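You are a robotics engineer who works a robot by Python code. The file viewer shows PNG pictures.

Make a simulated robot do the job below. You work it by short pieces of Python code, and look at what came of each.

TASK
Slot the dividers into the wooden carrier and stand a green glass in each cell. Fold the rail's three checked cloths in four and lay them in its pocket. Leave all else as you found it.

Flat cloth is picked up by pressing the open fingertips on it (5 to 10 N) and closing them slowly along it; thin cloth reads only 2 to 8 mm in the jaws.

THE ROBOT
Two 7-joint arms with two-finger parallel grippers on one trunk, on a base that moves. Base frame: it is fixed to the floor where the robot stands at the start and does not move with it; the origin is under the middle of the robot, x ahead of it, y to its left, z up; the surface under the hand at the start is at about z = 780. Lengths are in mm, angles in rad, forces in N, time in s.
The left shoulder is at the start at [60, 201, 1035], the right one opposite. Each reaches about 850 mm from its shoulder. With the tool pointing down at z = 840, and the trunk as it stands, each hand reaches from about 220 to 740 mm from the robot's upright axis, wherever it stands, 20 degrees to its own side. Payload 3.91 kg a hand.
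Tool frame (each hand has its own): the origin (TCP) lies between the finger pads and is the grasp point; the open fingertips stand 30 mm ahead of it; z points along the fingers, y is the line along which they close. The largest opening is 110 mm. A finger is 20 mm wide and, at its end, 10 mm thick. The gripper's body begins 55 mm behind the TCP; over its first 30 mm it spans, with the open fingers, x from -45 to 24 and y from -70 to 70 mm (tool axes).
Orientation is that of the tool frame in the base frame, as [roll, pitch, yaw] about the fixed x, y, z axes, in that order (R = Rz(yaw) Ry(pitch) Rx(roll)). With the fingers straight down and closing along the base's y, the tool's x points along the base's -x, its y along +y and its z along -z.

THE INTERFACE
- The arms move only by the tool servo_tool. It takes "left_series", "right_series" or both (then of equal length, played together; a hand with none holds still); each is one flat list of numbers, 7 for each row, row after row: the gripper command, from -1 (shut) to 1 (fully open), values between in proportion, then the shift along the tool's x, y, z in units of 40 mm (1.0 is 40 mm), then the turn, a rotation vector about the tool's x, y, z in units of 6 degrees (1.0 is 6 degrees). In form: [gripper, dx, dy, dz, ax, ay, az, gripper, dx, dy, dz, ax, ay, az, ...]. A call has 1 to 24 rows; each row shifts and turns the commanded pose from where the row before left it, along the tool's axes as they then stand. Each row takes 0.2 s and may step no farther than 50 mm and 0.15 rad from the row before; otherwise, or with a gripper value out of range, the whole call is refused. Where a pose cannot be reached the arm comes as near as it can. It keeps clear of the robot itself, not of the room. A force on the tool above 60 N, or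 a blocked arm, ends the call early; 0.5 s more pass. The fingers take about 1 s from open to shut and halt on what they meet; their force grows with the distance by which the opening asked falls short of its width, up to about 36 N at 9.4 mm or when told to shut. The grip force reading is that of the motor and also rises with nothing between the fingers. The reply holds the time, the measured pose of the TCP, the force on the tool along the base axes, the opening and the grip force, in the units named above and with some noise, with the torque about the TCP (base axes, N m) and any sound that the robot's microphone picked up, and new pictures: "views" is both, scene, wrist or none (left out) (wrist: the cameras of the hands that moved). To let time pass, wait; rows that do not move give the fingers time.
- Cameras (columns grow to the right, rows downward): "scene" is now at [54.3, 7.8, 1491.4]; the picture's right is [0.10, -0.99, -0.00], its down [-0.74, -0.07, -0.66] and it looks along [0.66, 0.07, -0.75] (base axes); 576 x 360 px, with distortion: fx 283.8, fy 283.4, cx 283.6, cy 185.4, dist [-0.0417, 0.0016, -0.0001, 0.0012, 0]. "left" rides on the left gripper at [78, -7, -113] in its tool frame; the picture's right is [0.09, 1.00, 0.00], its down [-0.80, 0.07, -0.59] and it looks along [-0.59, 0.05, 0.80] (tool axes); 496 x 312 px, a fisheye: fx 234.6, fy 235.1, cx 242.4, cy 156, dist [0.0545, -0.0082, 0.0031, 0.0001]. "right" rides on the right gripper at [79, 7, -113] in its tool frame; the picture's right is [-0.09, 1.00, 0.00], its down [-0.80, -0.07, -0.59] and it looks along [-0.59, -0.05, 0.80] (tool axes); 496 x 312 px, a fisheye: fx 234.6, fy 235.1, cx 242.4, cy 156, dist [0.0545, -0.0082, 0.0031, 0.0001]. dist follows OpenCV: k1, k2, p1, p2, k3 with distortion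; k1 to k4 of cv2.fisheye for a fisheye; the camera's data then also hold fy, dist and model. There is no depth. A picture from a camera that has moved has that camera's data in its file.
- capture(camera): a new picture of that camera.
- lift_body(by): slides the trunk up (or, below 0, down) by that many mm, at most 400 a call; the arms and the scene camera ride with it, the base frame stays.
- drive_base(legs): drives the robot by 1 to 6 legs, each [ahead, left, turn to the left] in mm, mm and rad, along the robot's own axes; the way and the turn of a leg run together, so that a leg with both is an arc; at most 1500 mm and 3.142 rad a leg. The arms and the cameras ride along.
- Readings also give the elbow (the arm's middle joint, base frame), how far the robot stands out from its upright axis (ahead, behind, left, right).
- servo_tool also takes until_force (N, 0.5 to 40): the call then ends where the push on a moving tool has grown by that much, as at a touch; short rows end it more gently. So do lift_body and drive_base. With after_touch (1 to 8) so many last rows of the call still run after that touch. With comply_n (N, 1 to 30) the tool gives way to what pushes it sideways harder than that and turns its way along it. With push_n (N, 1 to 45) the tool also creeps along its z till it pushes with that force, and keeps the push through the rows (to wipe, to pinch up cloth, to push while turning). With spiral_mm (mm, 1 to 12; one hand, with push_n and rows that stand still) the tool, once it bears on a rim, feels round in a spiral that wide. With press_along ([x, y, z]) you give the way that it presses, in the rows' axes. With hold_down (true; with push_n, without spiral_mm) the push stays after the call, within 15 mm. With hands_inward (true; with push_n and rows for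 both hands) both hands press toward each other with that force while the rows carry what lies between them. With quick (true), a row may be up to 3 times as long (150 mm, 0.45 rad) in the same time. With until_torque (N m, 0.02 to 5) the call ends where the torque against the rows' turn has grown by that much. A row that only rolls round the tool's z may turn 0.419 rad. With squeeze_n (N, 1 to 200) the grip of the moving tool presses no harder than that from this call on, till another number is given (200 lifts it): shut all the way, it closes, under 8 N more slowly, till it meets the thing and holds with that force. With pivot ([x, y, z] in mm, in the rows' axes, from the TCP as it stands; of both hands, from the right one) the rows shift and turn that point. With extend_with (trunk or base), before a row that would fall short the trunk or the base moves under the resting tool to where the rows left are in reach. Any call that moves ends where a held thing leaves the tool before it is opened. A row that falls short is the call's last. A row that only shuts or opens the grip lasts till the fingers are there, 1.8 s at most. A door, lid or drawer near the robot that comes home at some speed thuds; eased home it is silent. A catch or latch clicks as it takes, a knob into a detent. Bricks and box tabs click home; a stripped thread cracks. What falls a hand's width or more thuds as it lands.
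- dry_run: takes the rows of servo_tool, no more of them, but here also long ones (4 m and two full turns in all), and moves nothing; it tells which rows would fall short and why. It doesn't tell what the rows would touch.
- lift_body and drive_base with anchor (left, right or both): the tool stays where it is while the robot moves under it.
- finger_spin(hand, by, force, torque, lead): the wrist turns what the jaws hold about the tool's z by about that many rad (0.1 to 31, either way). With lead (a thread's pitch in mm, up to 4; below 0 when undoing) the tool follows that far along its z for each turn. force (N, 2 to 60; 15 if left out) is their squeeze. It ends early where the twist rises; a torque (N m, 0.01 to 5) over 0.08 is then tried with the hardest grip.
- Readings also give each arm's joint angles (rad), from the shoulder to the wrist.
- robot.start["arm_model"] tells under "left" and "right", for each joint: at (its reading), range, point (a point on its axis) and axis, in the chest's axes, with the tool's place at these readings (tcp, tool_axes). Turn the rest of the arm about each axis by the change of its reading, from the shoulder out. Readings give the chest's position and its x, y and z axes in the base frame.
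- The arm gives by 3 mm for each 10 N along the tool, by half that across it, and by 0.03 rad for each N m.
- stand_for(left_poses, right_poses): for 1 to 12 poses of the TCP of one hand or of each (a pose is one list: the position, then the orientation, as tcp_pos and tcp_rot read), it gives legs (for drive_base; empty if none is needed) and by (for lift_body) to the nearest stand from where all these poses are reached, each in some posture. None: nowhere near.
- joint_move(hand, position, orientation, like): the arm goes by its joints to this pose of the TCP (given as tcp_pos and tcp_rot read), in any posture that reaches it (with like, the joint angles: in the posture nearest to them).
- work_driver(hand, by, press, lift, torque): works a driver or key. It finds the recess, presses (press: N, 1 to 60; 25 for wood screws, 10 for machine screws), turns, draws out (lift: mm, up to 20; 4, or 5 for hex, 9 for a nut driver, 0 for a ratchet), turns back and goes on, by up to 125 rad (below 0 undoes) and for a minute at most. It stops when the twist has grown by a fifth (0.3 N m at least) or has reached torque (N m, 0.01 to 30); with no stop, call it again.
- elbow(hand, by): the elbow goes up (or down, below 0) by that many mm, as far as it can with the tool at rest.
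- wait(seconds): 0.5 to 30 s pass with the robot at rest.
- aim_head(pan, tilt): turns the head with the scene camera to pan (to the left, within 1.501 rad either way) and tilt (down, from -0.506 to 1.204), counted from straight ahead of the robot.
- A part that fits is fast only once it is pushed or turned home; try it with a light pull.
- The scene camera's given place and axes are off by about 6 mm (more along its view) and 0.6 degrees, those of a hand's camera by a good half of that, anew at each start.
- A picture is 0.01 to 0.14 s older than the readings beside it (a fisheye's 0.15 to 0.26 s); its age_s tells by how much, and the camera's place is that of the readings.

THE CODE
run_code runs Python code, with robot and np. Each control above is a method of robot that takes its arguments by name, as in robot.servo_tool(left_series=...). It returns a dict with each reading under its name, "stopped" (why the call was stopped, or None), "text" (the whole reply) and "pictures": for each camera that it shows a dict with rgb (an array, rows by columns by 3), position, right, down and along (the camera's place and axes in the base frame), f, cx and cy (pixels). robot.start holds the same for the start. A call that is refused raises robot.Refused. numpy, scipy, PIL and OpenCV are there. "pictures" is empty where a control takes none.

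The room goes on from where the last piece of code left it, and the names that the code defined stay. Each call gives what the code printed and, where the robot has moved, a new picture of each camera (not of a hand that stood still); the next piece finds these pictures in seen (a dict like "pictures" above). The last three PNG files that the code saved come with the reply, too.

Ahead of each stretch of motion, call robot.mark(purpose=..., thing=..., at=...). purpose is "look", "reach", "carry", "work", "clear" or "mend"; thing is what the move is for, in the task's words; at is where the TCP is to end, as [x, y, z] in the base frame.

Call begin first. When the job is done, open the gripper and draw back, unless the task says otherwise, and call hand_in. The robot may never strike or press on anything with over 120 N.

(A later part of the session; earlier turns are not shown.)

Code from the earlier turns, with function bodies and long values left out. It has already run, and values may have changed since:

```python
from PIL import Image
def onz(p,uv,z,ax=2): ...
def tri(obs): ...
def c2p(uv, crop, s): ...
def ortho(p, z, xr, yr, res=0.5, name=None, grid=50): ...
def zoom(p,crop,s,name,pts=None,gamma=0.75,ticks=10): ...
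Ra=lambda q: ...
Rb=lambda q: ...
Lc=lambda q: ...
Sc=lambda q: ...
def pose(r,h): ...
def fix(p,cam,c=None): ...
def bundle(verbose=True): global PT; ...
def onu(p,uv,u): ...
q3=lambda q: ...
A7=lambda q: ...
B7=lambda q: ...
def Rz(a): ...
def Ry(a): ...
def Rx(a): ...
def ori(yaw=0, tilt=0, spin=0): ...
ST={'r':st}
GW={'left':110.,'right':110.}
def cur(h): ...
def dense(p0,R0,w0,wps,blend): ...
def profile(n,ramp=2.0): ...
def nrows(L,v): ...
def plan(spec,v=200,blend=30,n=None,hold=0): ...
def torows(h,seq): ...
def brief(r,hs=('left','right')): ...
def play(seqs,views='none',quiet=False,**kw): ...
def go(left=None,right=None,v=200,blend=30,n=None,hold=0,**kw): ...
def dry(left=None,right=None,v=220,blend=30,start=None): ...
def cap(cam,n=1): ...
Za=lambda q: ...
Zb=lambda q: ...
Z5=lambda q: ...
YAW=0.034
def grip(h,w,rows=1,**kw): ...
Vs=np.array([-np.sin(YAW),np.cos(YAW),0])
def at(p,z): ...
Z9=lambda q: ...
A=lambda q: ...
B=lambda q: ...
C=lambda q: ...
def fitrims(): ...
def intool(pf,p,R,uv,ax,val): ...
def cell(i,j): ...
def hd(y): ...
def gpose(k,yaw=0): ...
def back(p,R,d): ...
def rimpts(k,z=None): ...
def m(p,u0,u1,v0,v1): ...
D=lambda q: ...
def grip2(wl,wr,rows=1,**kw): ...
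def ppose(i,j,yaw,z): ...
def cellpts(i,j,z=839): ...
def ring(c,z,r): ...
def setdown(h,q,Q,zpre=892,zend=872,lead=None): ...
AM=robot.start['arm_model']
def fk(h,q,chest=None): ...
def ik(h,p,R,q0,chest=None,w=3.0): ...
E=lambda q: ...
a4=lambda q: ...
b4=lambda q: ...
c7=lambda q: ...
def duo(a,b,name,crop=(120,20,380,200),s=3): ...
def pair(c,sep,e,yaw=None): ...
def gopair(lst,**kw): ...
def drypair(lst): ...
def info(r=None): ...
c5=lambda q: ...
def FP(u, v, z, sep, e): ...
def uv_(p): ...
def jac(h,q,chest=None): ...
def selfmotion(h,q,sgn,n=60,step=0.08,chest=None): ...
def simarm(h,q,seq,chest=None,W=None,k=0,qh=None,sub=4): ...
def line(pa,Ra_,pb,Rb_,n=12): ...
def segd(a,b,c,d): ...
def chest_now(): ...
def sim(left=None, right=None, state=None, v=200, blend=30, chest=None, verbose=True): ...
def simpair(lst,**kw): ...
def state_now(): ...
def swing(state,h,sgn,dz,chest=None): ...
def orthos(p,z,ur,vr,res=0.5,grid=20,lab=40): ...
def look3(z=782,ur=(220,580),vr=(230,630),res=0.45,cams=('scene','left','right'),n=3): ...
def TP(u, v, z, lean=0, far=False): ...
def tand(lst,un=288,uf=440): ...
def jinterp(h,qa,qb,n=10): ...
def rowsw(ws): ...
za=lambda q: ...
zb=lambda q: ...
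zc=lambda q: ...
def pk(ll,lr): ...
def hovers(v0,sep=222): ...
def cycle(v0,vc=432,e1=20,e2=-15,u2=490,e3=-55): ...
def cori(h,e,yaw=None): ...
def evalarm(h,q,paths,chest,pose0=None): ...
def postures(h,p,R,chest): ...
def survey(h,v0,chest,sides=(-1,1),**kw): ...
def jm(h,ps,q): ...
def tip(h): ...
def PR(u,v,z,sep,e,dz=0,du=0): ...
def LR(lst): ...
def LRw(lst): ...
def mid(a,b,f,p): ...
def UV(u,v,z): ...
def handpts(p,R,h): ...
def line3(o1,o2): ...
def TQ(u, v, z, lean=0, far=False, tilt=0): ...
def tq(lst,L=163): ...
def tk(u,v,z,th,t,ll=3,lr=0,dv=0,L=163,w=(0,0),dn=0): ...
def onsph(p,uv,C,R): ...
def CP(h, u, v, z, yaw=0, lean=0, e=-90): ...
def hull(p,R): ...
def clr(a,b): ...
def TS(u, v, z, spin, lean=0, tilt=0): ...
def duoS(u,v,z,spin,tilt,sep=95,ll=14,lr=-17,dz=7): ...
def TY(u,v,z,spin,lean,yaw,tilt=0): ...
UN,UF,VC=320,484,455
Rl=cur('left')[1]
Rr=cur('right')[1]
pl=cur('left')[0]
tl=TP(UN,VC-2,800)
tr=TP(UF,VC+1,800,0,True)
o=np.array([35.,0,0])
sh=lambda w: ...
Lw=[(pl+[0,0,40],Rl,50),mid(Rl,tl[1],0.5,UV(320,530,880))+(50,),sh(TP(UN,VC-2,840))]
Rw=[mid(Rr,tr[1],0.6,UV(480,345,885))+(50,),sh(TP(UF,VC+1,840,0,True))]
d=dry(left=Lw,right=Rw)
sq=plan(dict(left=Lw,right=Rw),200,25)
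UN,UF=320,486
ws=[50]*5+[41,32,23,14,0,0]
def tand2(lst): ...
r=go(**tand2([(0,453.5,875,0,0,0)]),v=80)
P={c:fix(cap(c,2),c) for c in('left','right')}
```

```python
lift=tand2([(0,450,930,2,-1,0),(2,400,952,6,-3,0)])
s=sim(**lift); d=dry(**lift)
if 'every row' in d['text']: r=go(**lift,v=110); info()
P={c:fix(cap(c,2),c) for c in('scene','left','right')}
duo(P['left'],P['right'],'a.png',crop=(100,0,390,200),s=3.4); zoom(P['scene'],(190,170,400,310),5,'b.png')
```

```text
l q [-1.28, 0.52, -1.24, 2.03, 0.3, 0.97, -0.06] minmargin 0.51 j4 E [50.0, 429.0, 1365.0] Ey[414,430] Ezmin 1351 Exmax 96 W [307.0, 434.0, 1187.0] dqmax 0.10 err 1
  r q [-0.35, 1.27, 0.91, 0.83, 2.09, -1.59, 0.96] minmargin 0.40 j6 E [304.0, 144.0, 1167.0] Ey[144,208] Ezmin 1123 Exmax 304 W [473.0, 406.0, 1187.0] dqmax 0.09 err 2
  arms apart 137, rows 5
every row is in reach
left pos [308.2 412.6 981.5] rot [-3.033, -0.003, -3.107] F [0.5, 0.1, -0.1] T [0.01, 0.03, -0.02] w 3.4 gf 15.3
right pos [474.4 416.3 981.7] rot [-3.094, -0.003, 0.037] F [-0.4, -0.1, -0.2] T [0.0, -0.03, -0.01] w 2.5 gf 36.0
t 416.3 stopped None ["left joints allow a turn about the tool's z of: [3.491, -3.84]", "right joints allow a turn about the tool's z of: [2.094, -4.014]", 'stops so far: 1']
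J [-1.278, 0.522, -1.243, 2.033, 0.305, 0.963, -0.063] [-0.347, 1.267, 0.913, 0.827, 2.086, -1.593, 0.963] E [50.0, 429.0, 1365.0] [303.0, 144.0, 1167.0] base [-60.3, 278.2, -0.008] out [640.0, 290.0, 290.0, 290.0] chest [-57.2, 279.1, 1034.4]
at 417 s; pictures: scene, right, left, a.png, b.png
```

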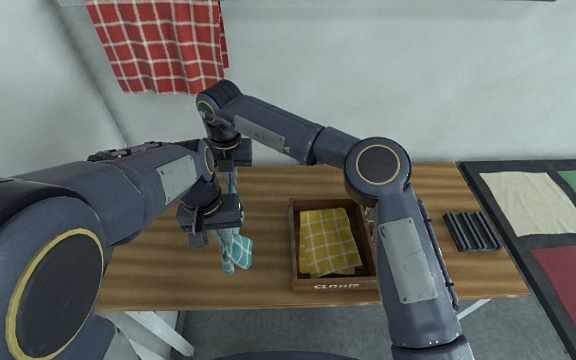

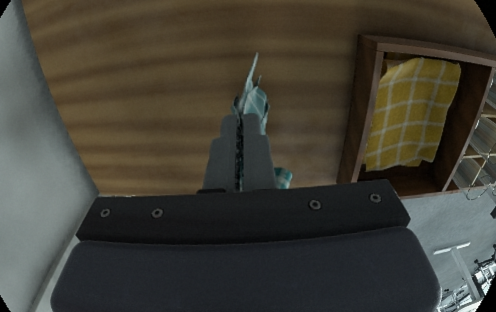

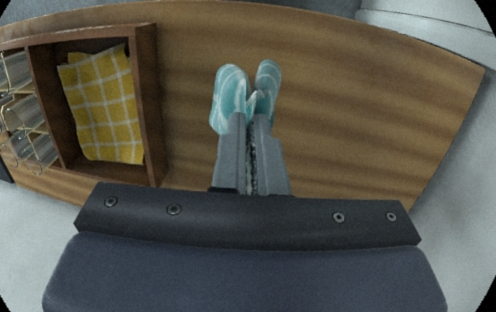

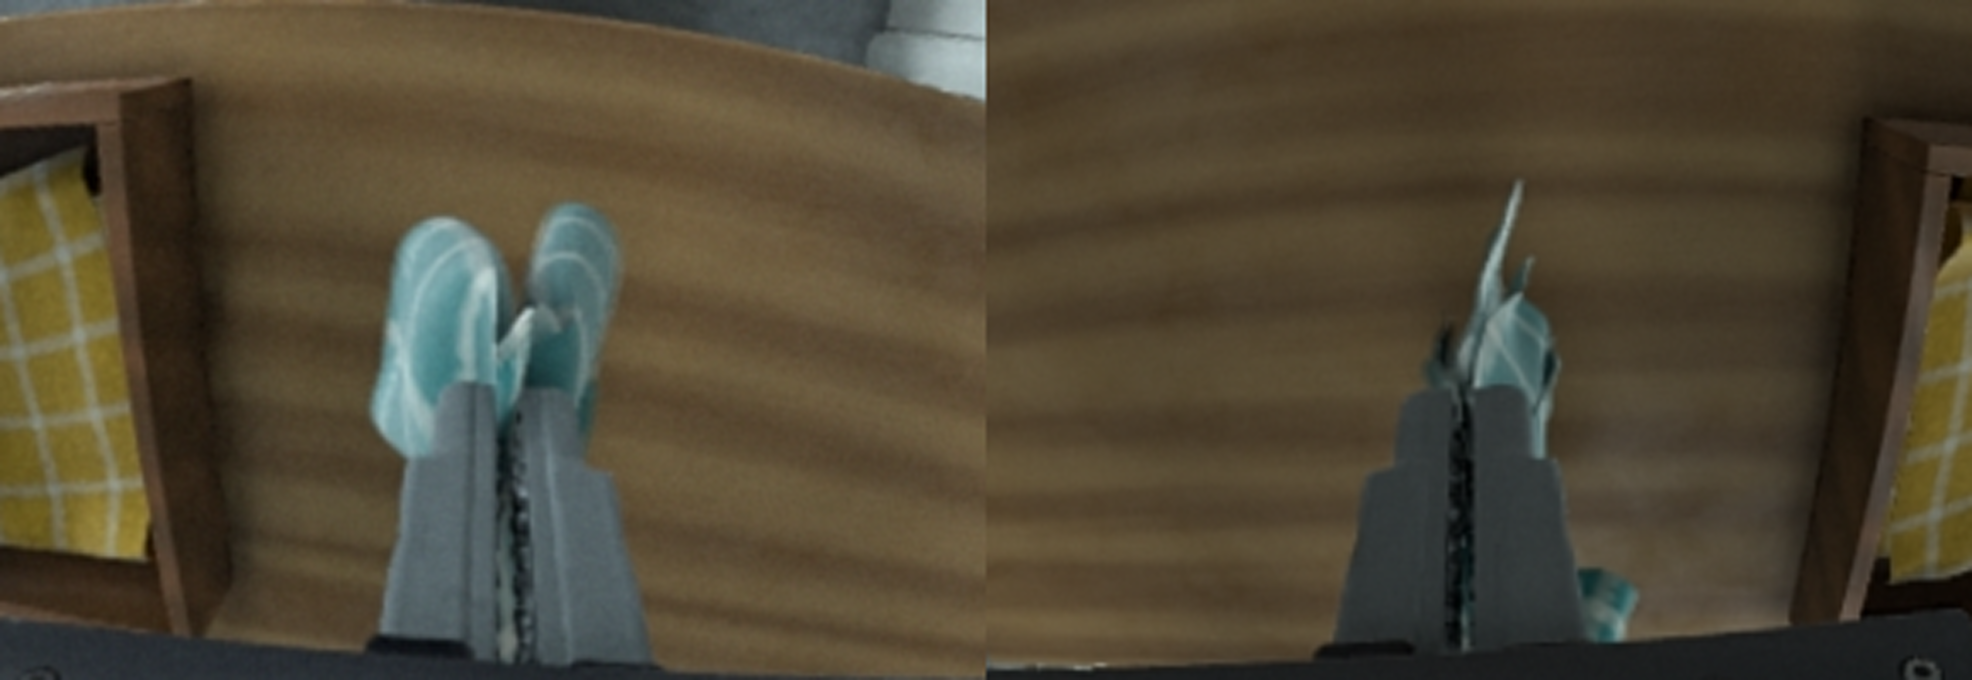

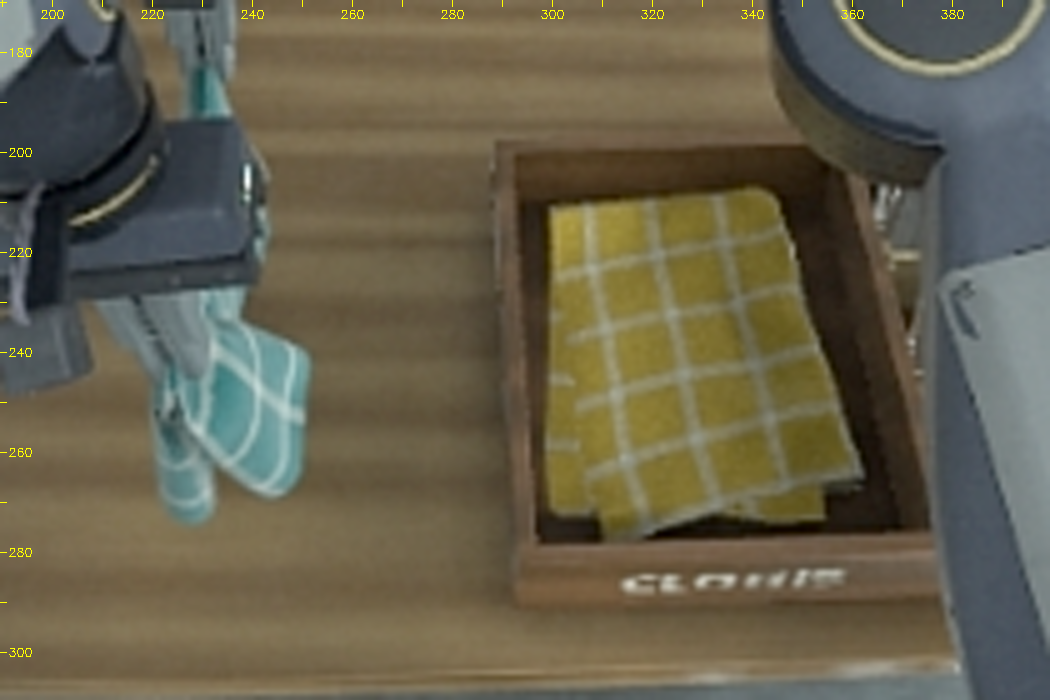

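```python
for nm,c,a,b in [('Rloop','left',(230,64),(244,268.5)),('Lloop','left',(269,60),(227,274))]:
    X,e=tri([(P[c],a),(P['scene'],b)]); print(nm,np.round(uv_(X)),e)
for z in (820,835): print([np.round(uv_(onz(P['right'],a,z))).tolist() for a in [(257,53),(260,76),(234,95)]])
du=0
inn=tand2([(du,335,930,8,-3,0),(du,235,903,8,-3,0),(du,150,868,8,0,0),(du,112,832,8,2,0),(du,98,820,8,2,0)])
s=sim(**inn); d=dry(**inn)
for h in inn:
    H_=hull(*inn[h][-1][:2]); print(h,'body v min',(H_@Vs).min().round(),'z of pts over glasses',min(p[2] for p in H_ if p@Vs<45).round())
```

```text
Rloop [307. 369. 851.] [0.28, 0.13]
Lloop [300. 409. 841.] [1.3, 0.61]
[[511.0, 389.0, 820.0], [483.0, 387.0, 820.0], [461.0, 420.0, 820.0]]
[[514.0, 389.0, 835.0], [488.0, 387.0, 835.0], [467.0, 419.0, 835.0]]
  l q [-1.28, 1.21, -0.73, 1.56, 0.77, 0.84, 0.33] minmargin 0.62 j4 E [91.0, 236.0, 1250.0] Ey[236,421] Ezmin 1250 Exmax 91 W [314.0, 141.0, 1054.0] dqmax 0.09 err 2
  r q [0.39, 1.06, 0.85, 1.47, 1.96, -1.28, 0.76] minmargin 0.43 j6 E [272.0, -86.0, 1152.0] Ey[-86,129] Ezmin 1152 Exmax 308 W [481.0, 124.0, 1056.0] dqmax 0.13 err 1
  arms apart 135, rows 11
every row is in reach
left body v min 39.0 z of pts over glasses 914.0
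right body v min 33.0 z of pts over glasses 907.0
at 417 s; pictures: scene
```

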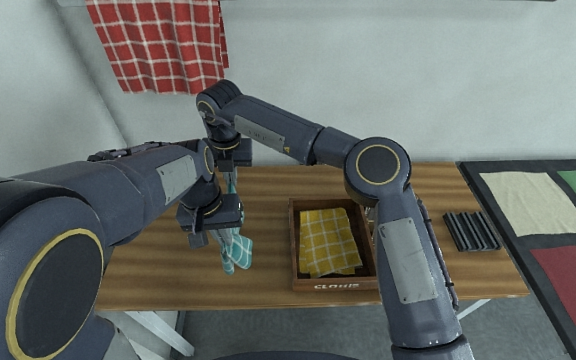

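```python
du=-1
inn=tand2([(du,335,930,8,-3,0),(du,235,903,8,-3,0),(du,150,868,8,0,0),(du,112,833,8,2,0),(du,97,821,8,2,0)])
robot.mark(purpose='carry',thing='teal checked cloth',at=[float(x) for x in inn['left'][-1][0]])
r=go(**inn,v=110); info()
P={c:fix(cap(c,2),c) for c in('scene','left','right')}
for c,n in zip(('scene','left','right'),'abc'): Image.fromarray(orthos(P[c],812,(260,540),(30,280),0.3)).save(n+'.png')
```

```text
left pos [317.  110.5 850.7] rot [-3.005, -0.002, -3.107] F [0.0, 0.0, 0.0] T [0.03, 0.01, -0.01] w 3.4 gf 15.9
right pos [481.4 117.  849.5] rot [3.114, 0.004, 0.037] F [0.0, 0.1, 0.0] T [0.03, -0.01, -0.01] w 2.5 gf 36.3
t 422.0 stopped None ["left joints allow a turn about the tool's z of: [4.538, -2.793]", "right joints allow a turn about the tool's z of: [2.618, -3.84]", 'stops so far: 1']
J [-1.285, 1.211, -0.737, 1.56, 0.764, 0.845, 0.33] [0.387, 1.052, 0.843, 1.47, 1.967, -1.276, 0.759] E [90.0, 235.0, 1250.0] [271.0, -86.0, 1153.0] base [-60.3, 278.2, -0.008] out [640.0, 290.0, 290.0, 450.0] chest [-57.2, 277.4, 1033.9]
at 422 s; pictures: scene, right, left, a.png, b.png, c.png
```

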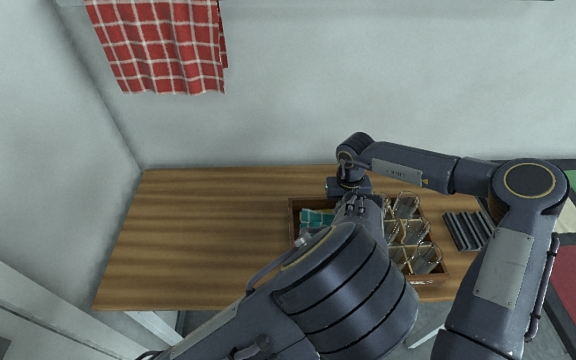

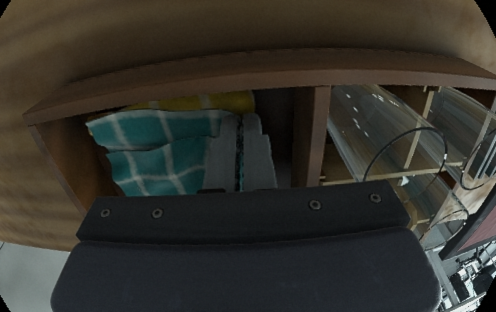

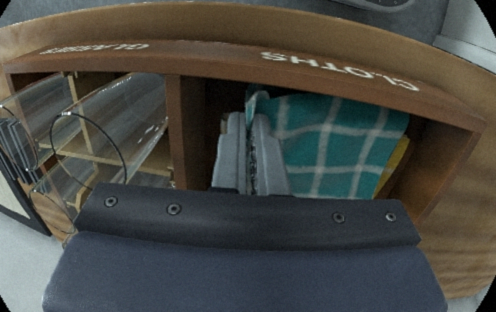

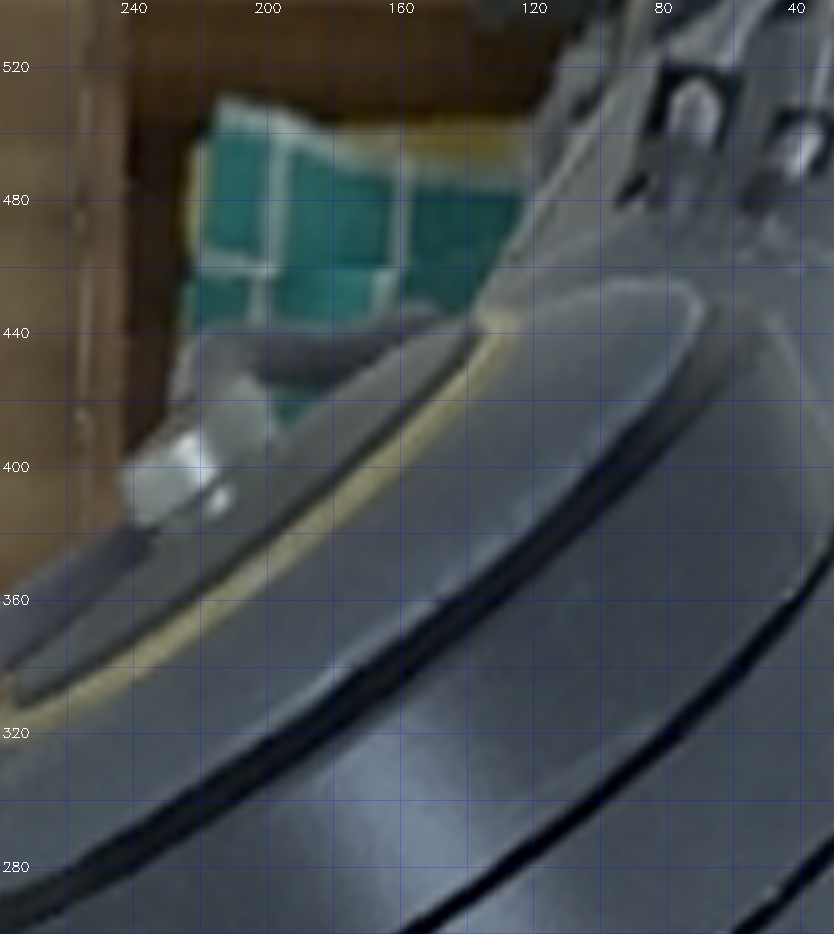

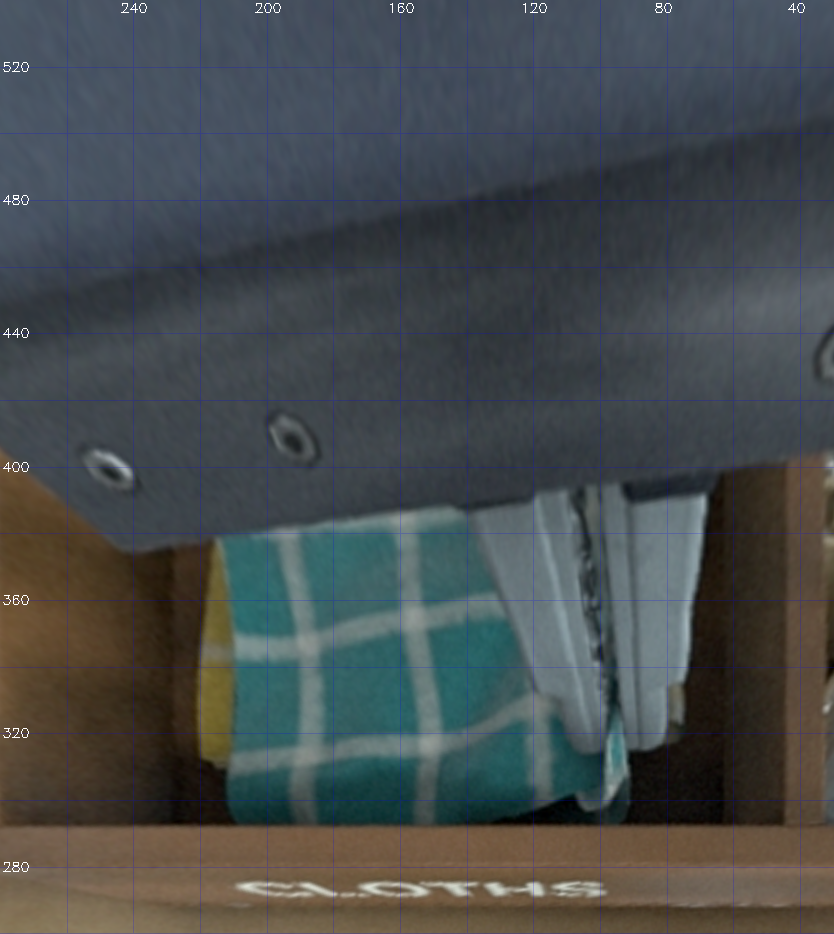

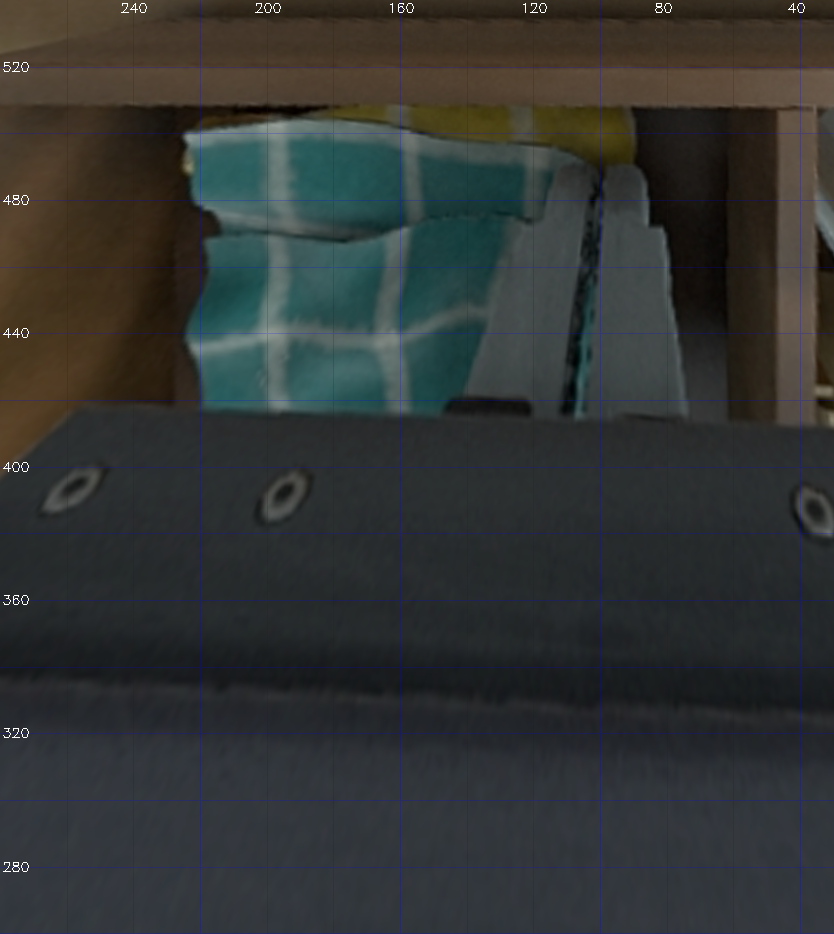

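```python
robot.mark(purpose='clear',thing='teal checked cloth',at=[float(x) for x in TP(UN+du,104,935,10)[0]])
r=go(**tand2([(du,97,813,8,4,0)]),v=50)
r=grip2(18,18)
out=tand2([(du,86,820,8,5,18),(du,86,865,8,3,18),(du,105,935,10,-4,18)])
r=go(**out,v=90,blend=8); info()
P={c:fix(cap(c,2),c) for c in('scene','left','right')}
for c,n in zip(('left','right'),'bc'): Image.fromarray(orthos(P[c],812,(260,540),(30,280),0.3)).save(n+'.png')
```

```text
left pos [315.1 110.  842.9] rot [-2.998, 0.007, -3.107] F [0.4, -0.2, 0.2] T [0.06, 0.03, -0.01] w 3.4 gf 15.4
right pos [480.7 117.  843.1] rot [3.068, -0.002, 0.031] F [-0.2, -0.3, 0.1] T [0.09, -0.02, 0.01] w 2.5 gf 36.2
t 422.9 stopped None ["left joints allow a turn about the tool's z of: [4.538, -2.793]", "right joints allow a turn about the tool's z of: [2.618, -3.84]", 'stops so far: 1']
left pos [314.9 110.  843.2] rot [-3.0, 0.005, -3.108] F [0.2, -0.1, 0.0] T [0.02, 0.04, -0.02] w 18.5 gf 0.0
right pos [481.  116.9 843. ] rot [3.068, -0.002, 0.031] F [-0.3, -0.4, 0.2] T [0.06, -0.05, 0.0] w 18.5 gf 0.2
t 423.6 stopped None ["left joints allow a turn about the tool's z of: [4.538, -2.793]", "right joints allow a turn about the tool's z of: [2.618, -3.84]", 'stops so far: 1']
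left pos [315.1 119.2 964.4] rot [-2.972, -0.002, -3.107] F [0.3, -0.1, 0.0] T [0.02, 0.04, -0.02] w 18.5 gf 0.1
right pos [481.2 120.1 965. ] rot [-3.072, -0.005, 0.031] F [-0.2, 0.0, 0.0] T [0.0, -0.04, -0.02] w 18.5 gf 0.0
t 425.9 stopped None ["left joints allow a turn about the tool's z of: [4.538, -2.793]", "right joints allow a turn about the tool's z of: [2.618, -3.665]", 'stops so far: 1']
J [-1.368, 1.007, -0.857, 1.534, 0.656, 1.056, 0.407] [0.393, 0.885, 0.979, 1.395, 2.169, -1.424, 0.66] E [58.0, 278.0, 1301.0] [240.0, -92.0, 1202.0] base [-60.3, 278.2, -0.008] out [640.0, 290.0, 290.0, 450.0] chest [-57.4, 277.3, 1034.8]
at 426 s; pictures: scene, right, left, b.png, c.png
```

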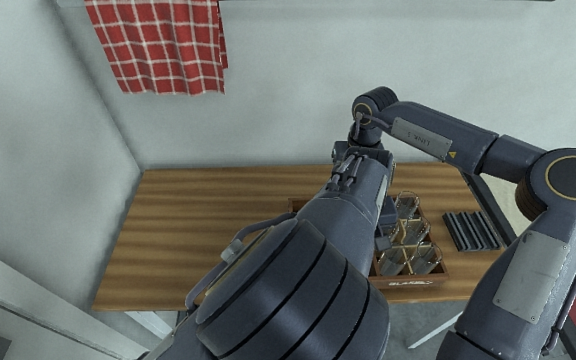

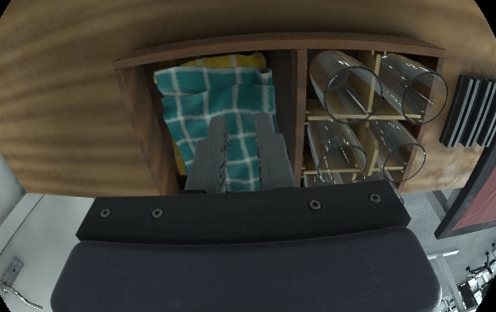

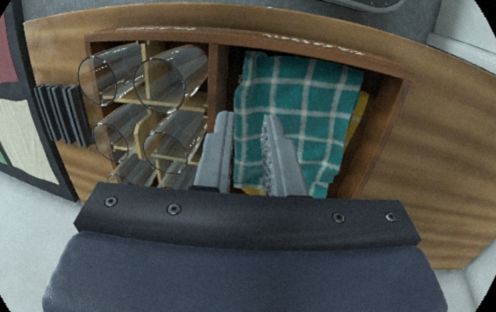

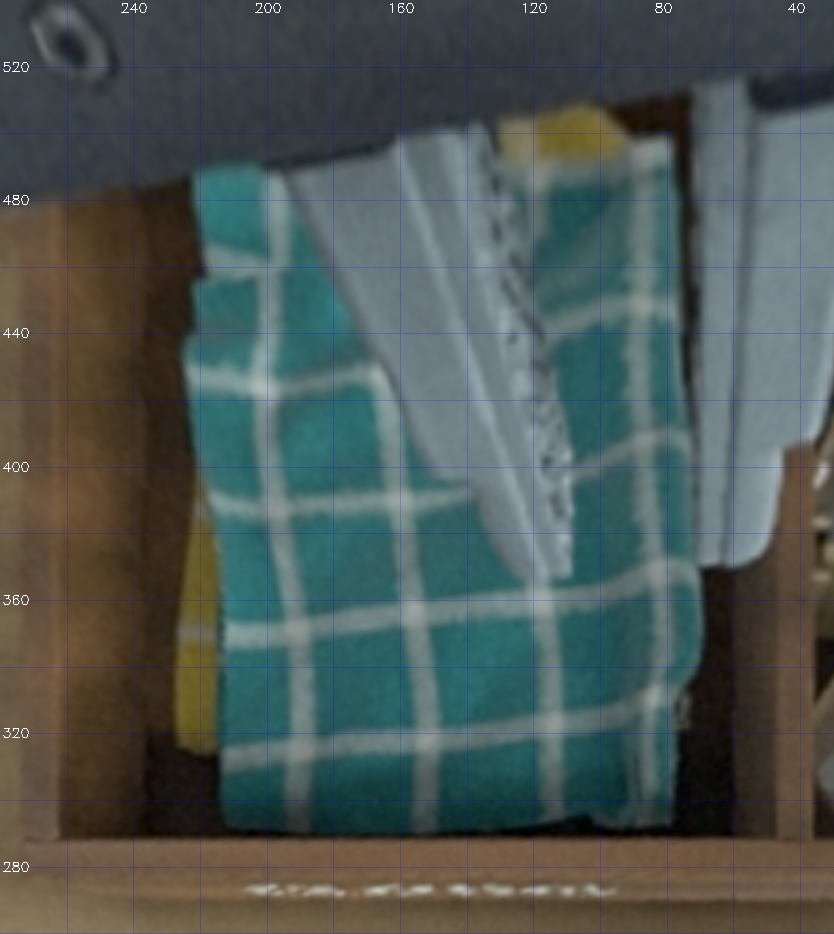

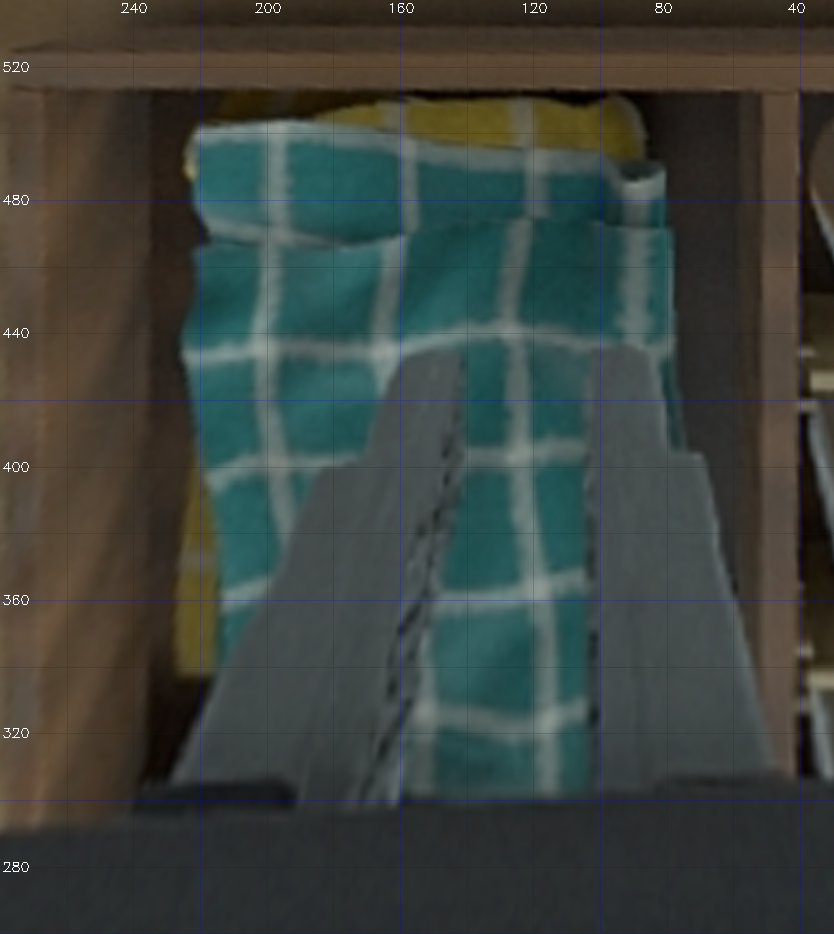

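```python
robot.mark(purpose='look',thing='red checked cloth on the rail',at=[315,119,964])
r=robot.aim_head(pan=0.35,tilt=0.42); ST['r']=r; brief(r); info()
S=fix(cap('scene',4),'scene')
zoom(S,(0,0,576,360),2,'a.png',ticks=20)
print(S['position'])
```

```text
left pos [315.1 119.1 964.2] rot [-2.972, -0.002, -3.107] F [0.1, -0.1, -0.1] T [0.02, 0.01, -0.01] w 18.5 gf 0.1
right pos [481.2 120.4 965.1] rot [-3.073, -0.004, 0.031] F [-0.4, -0.2, -0.2] T [0.03, -0.07, -0.02] w 18.5 gf 0.0
t 427.2 stopped None ['stops so far: 1']
J [-1.368, 1.009, -0.855, 1.534, 0.656, 1.056, 0.407] [0.393, 0.885, 0.979, 1.393, 2.169, -1.426, 0.66] E [58.0, 278.0, 1300.0] [240.0, -92.0, 1202.0] base [-60.3, 278.2, -0.008] out [640.0, 290.0, 290.0, 450.0] chest [-57.3, 277.4, 1034.8]
[  11.5  315.5 1526.5]
at 427 s; pictures: scene, a.png
```

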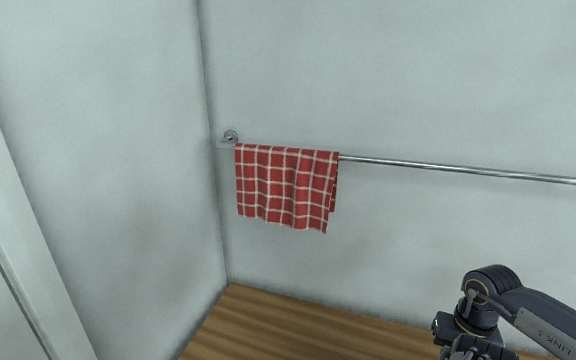

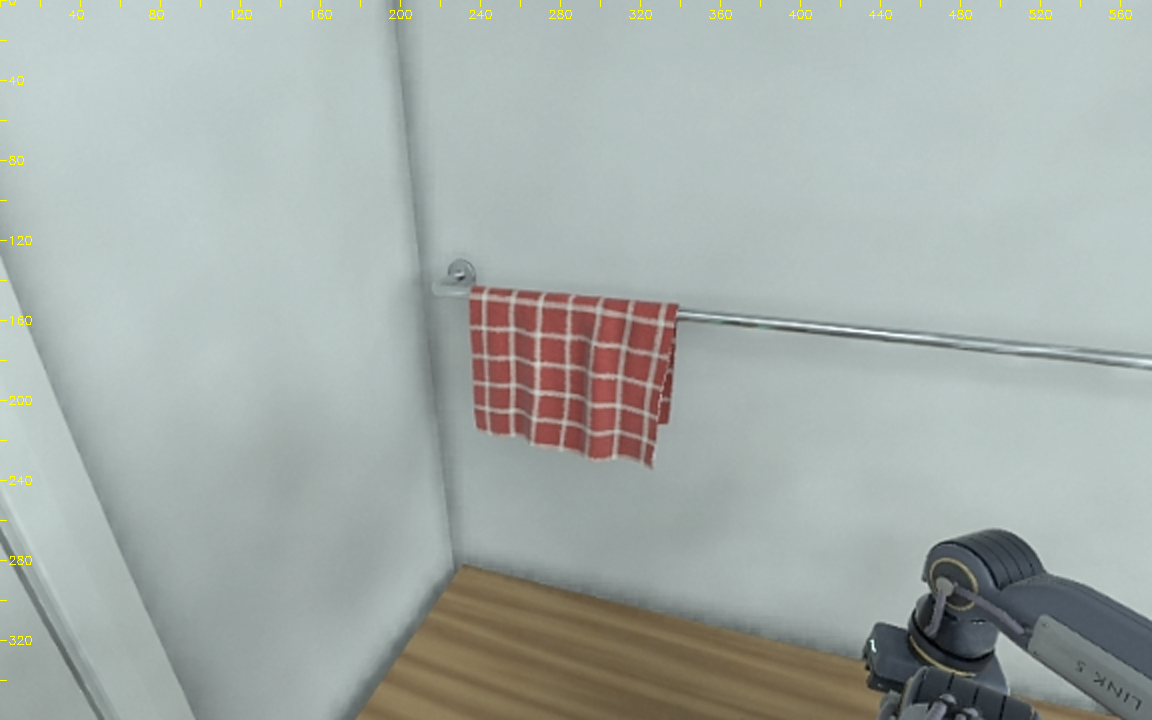

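```python
zoom(S,(205,120,355,250),7,'a.png')
for nm,px in dict(TL=(234.7,143.5),TR=(339,152)).items():
    for u in (645,650,655): print(nm,u,np.round(uv_(onu(S,px,u)),0) if True else 0, onu(S,px,u).round())
for nm,px in dict(BL=(238,214.5),BR=(326.5,233.5),BRback=(334,211)).items():
    for u in (625,640,655): print(nm,u,np.round(uv_(onu(S,px,u)),0), onu(S,px,u).round())
for px in ((231,282),(179,359),(433,347)): print(px,uv_(onz(S,px,780)),onz(S,px,780).round())
```

```text
TL 645 [ 645.  651. 1332.] [ 623.  672. 1332.]
TL 650 [ 650.  653. 1330.] [ 627.  675. 1330.]
TL 655 [ 655.  656. 1329.] [ 632.  678. 1329.]
TR 645 [ 645.  389. 1334.] [ 631.  411. 1334.]
TR 650 [ 650.  389. 1332.] [ 636.  411. 1332.]
TR 655 [ 655.  390. 1330.] [ 641.  412. 1330.]
BL 625 [ 625.  647. 1137.] [ 603.  667. 1137.]
BL 640 [ 640.  655. 1127.] [ 617.  676. 1127.]
BL 655 [ 655.  663. 1118.] [ 632.  685. 1118.]
BR 625 [ 625.  402. 1125.] [ 611.  423. 1125.]
BR 640 [ 640.  404. 1115.] [ 626.  425. 1115.]
BR 655 [ 655.  406. 1105.] [ 641.  428. 1105.]
BRback 625 [ 625.  388. 1192.] [ 611.  409. 1192.]
BRback 640 [ 640.  389. 1184.] [ 626.  411. 1184.]
BRback 655 [ 655.  391. 1176.] [ 641.  413. 1176.]
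(231, 282) [721.  752.1 780. ] [695. 776. 780.]
(179, 359) [407.  748.6 780. ] [381. 762. 780.]
(433, 347) [660.   80.2 780. ] [657. 103. 780.]
at 427 s; pictures: a.png
```

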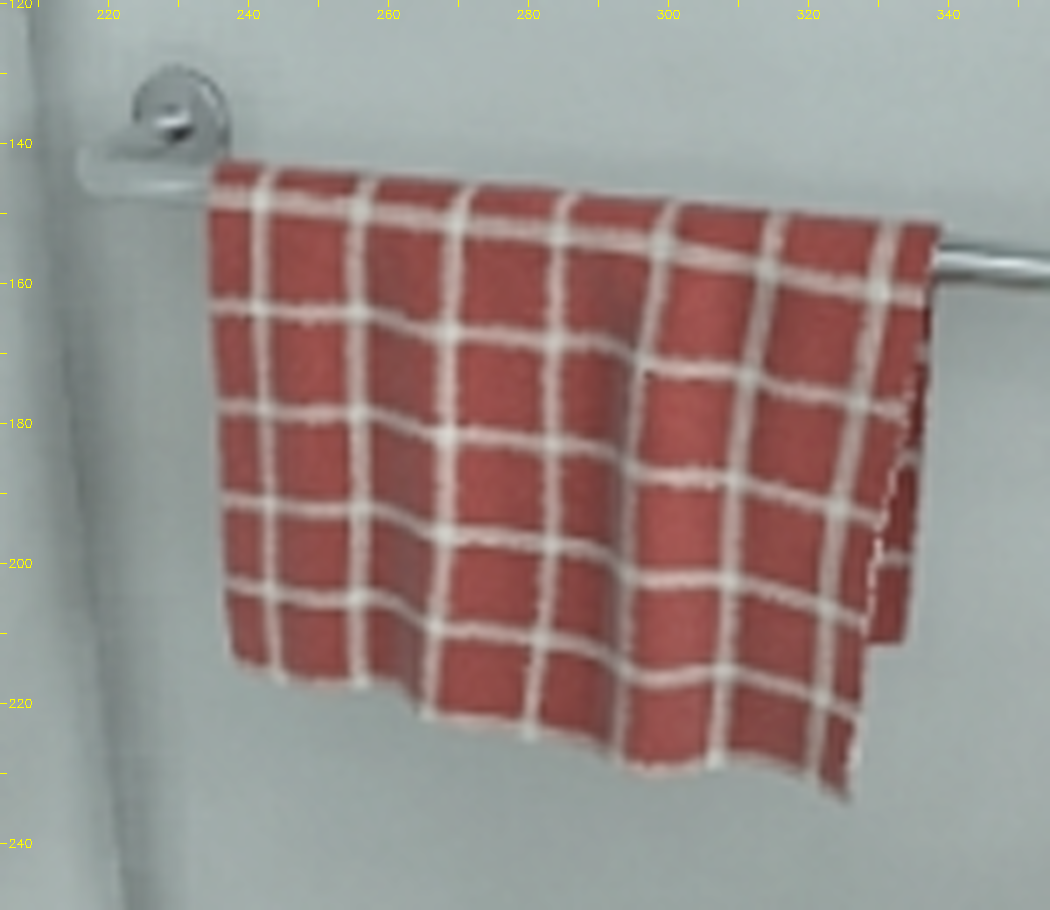

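```python
for px in ((200,5),(207,80),(214,160),(221,240),(227,278),(216,144)):
    print(px,[uv_(onu(S,px,u)).round().tolist() for u in (655,725,735)])
for nm,px in dict(L=(244,217),C=(280.5,224.5),R=(320.8,231)).items():
    print(nm,[uv_(onu(S,px,u)).round().tolist() for u in (625,635,645,655)])
print(AM['left']['range'],AM['right']['range'])
```

```text
(200, 5) [[655.0, 718.0, 1642.0], [725.0, 763.0, 1655.0], [735.0, 769.0, 1656.0]]
(207, 80) [[655.0, 719.0, 1483.0], [725.0, 764.0, 1478.0], [735.0, 770.0, 1477.0]]
(214, 160) [[655.0, 723.0, 1277.0], [725.0, 768.0, 1250.0], [735.0, 774.0, 1246.0]]
(221, 240) [[655.0, 730.0, 1015.0], [725.0, 776.0, 958.0], [735.0, 782.0, 950.0]]
(227, 278) [[655.0, 724.0, 864.0], [725.0, 770.0, 791.0], [735.0, 776.0, 780.0]]
(216, 144) [[655.0, 712.0, 1323.0], [725.0, 755.0, 1300.0], [735.0, 762.0, 1297.0]]
L [[625.0, 629.0, 1132.0], [635.0, 634.0, 1126.0], [645.0, 639.0, 1119.0], [655.0, 644.0, 1113.0]]
C [[625.0, 524.0, 1129.0], [635.0, 527.0, 1122.0], [645.0, 531.0, 1115.0], [655.0, 534.0, 1109.0]]
R [[625.0, 416.0, 1130.0], [635.0, 418.0, 1123.0], [645.0, 420.0, 1117.0], [655.0, 422.0, 1110.0]]
[[-2.25147, 2.25147], [-1.46608, 2.05949], [-2.56563, 2.56563], [0.03491, 2.6529], [-2.86234, 2.86234], [-2.00713, 2.00713], [-3.00197, 3.00197]] [[-2.25147, 2.25147], [-1.46608, 2.05949], [-2.56563, 2.56563], [0.03491, 2.6529], [-2.86234, 2.86234], [-2.00713, 2.00713], [-3.00197, 3.00197]]
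at 427 s; pictures: none, as the robot has not moved
```

```python
def chest_at(x,y,hd=0,z=1035): return (np.array([x+3*np.cos(hd),y+3*np.sin(hd),z]),Rz(hd))
def HP(h,u,v,z,e,yaw=0): # fingertip point
    R=cori(h,e,YAW+np.radians(yaw)); return (UV(u,v,z)-30*R[:,2],R)
def redpaths(yl=12,yr=12,vl=637,vr=419,vc=432):
    hv=dict(left=HP('left',592,vl-0.2*yl*4,1115,35,yl),right=HP('right',592,vr-0.2*yr*4,1115,35,yr))
    g=dict(left=[HP('left',648,vl,1138,35,yl),HP('left',560,vl-20,1190,20,yl*0.8),HP('left',490,vl-45,1240,-15,yl*0.5)],
           right=[HP('right',648,vr,1138,35,yr),HP('right',560,vr-24,1190,20,yr*0.8),HP('right',490,vr-59,1240,-15,yr*0.5)])
    s=LR([(480,vc+10,1232,235,-45),(472,vc,1174,236,-55)])
    p=LR([(453,vc,1146,236,-58),(408,vc,1115,236,-65),(235,vc,942,236,-88),(276,vc,940,236,-95),(356,vc,880,236,-103),(412,vc,822,236,-108),(434,vc,797,236,-110)])
    return hv,g,s,p
for (bx,by,hd) in ((-94,278,0),(-94,330,0),(-60,278,0)):
    ch=chest_at(bx,by,hd); print('base',bx,by,hd)
    hv,g,s,p=redpaths()
    for h in ('left','right'):
        for q in postures(h,*hv[h],ch):
            e=evalarm(h,q,[g[h],s[h],p[h]],ch,hv[h])
            if e['mg']>0.02: print(' ',h,q.round(2).tolist(),e)
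```

```text
base -94 278 0
  right [-0.66, 1.28, -0.17, 1.26, 0.22, -1.44, 1.22] {'mg': np.float64(0.1), 'j': 5, 'dq': np.float64(0.29), 'Ey': (68, 231), 'Ezmin': 1139, 'head': 246, 'qend': [-0.32, 1.36, 0.22, 0.84, 2.76, -1.45, -0.98], 'Eend': [280.0, 150.0, 1140.0]}
  right [-1.09, 1.56, -1.0, 1.26, -2.31, 1.16, -1.43] {'mg': np.float64(0.41), 'j': 6, 'dq': np.float64(0.32), 'Ey': (289, 356), 'Ezmin': 1115, 'head': 171, 'qend': [-0.77, 1.57, -1.11, 0.84, -2.23, -1.6, -1.5], 'Eend': [209.0, 299.0, 1116.0]}
  right [-0.51, 1.28, 0.1, 1.26, 0.03, -1.46, 1.06] {'mg': np.float64(0.31), 'j': 5, 'dq': np.float64(0.26), 'Ey': (46, 196), 'Ezmin': 1120, 'head': 289, 'qend': [-0.23, 1.39, 0.46, 0.84, 2.54, -1.5, -0.89], 'Eend': [290.0, 128.0, 1121.0]}
  right [-0.35, 1.31, 0.37, 1.26, -0.17, -1.45, 0.88] {'mg': np.float64(0.43), 'j': 6, 'dq': np.float64(0.23), 'Ey': (22, 162), 'Ezmin': 1091, 'head': 339, 'qend': [-0.14, 1.45, 0.73, 0.84, 2.28, -1.58, -0.8], 'Eend': [299.0, 107.0, 1091.0]}
  right [-0.21, 1.38, 0.62, 1.26, -0.35, -1.41, 0.73] {'mg': np.float64(0.32), 'j': 6, 'dq': np.float64(0.22), 'Ey': (10, 137), 'Ezmin': 1055, 'head': 386, 'qend': [-0.07, 1.53, 1.01, 0.84, 2.02, -1.69, -0.73], 'Eend': [304.0, 94.0, 1055.0]}
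base -94 330 0
  right [-1.09, 1.58, -1.11, 1.4, -2.35, 1.18, -1.25] {'mg': np.float64(0.06), 'j': 5, 'dq': np.float64(0.22), 'Ey': (268, 411), 'Ezmin': 1133, 'head': 137, 'qend': [-0.68, 1.41, -0.85, 0.98, -2.54, -1.45, -1.53], 'Eend': [226.0, 308.0, 1159.0]}
  right [-0.43, 1.19, 0.07, 1.4, -0.02, -1.51, 1.12] {'mg': np.float64(0.21), 'j': 5, 'dq': np.float64(0.29), 'Ey': (72, 213), 'Ezmin': 1149, 'head': 292, 'qend': [-0.19, 1.27, 0.31, 0.98, 2.64, -1.42, -0.98], 'Eend': [285.0, 152.0, 1150.0]}
  right [-1.01, 1.44, -0.9, 1.4, -2.49, 1.3, -1.38] {'mg': np.float64(0.24), 'j': 5, 'dq': np.float64(0.28), 'Ey': (288, 380), 'Ezmin': 1141, 'head': 142, 'qend': [-0.73, 1.48, -1.03, 0.98, -2.36, -1.51, -1.6], 'Eend': [217.0, 330.0, 1142.0]}
  right [-0.25, 1.23, 0.36, 1.4, -0.22, -1.49, 0.93] {'mg': np.float64(0.42), 'j': 5, 'dq': np.float64(0.27), 'Ey': (44, 173), 'Ezmin': 1119, 'head': 336, 'qend': [-0.07, 1.33, 0.6, 0.98, 2.38, -1.5, -0.87], 'Eend': [295.0, 123.0, 1119.0]}
  right [-0.1, 1.3, 0.61, 1.4, -0.4, -1.43, 0.76] {'mg': np.float64(0.4), 'j': 6, 'dq': np.float64(0.24), 'Ey': (18, 142), 'Ezmin': 1081, 'head': 387, 'qend': [0.03, 1.42, 0.87, 0.98, 2.13, -1.61, -0.78], 'Eend': [301.0, 102.0, 1082.0]}
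base -60 278 0
  left [0.74, 0.83, 0.55, 1.8, -0.51, -1.53, -2.1] {'mg': np.float64(0.48), 'j': 6, 'dq': np.float64(0.47), 'Ey': (519, 715), 'Ezmin': 1150, 'head': 261, 'qend': [0.58, 1.01, 0.7, 1.38, -0.92, 1.45, -1.14], 'Eend': [240.0, 689.0, 1150.0]}
  right [-0.7, 1.23, -0.15, 1.4, 0.24, -1.53, 1.2] {'mg': np.float64(0.1), 'j': 5, 'dq': np.float64(0.27), 'Ey': (60, 231), 'Ezmin': 1165, 'head': 246, 'qend': [-0.33, 1.27, 0.22, 1.05, 2.77, -1.35, -0.92], 'Eend': [307.0, 139.0, 1166.0]}
  right [-1.18, 1.55, -1.0, 1.4, -2.29, 1.2, -1.41] {'mg': np.float64(0.41), 'j': 1, 'dq': np.float64(0.37), 'Ey': (285, 367), 'Ezmin': 1129, 'head': 165, 'qend': [-0.9, 1.56, -1.15, 1.05, -2.17, -1.55, -1.58], 'Eend': [212.0, 324.0, 1129.0]}
  right [-0.53, 1.23, 0.12, 1.4, 0.05, -1.55, 1.03] {'mg': np.float64(0.3), 'j': 5, 'dq': np.float64(0.24), 'Ey': (40, 191), 'Ezmin': 1141, 'head': 288, 'qend': [-0.21, 1.31, 0.47, 1.05, 2.53, -1.41, -0.8], 'Eend': [320.0, 111.0, 1142.0]}
  right [-0.35, 1.27, 0.39, 1.4, -0.15, -1.55, 0.85] {'mg': np.float64(0.46), 'j': 6, 'dq': np.float64(0.23), 'Ey': (18, 155), 'Ezmin': 1102, 'head': 336, 'qend': [-0.09, 1.39, 0.76, 1.05, 2.26, -1.51, -0.69], 'Eend': [332.0, 84.0, 1103.0]}
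  right [-0.21, 1.35, 0.63, 1.4, -0.33, -1.5, 0.68] {'mg': np.float64(0.31), 'j': 6, 'dq': np.float64(0.21), 'Ey': (11, 127), 'Ezmin': 1054, 'head': 387, 'qend': [0.0, 1.51, 1.05, 1.05, 1.99, -1.65, -0.6], 'Eend': [339.0, 69.0, 1055.0]}
at 427 s; pictures: none, as the robot has not moved
```

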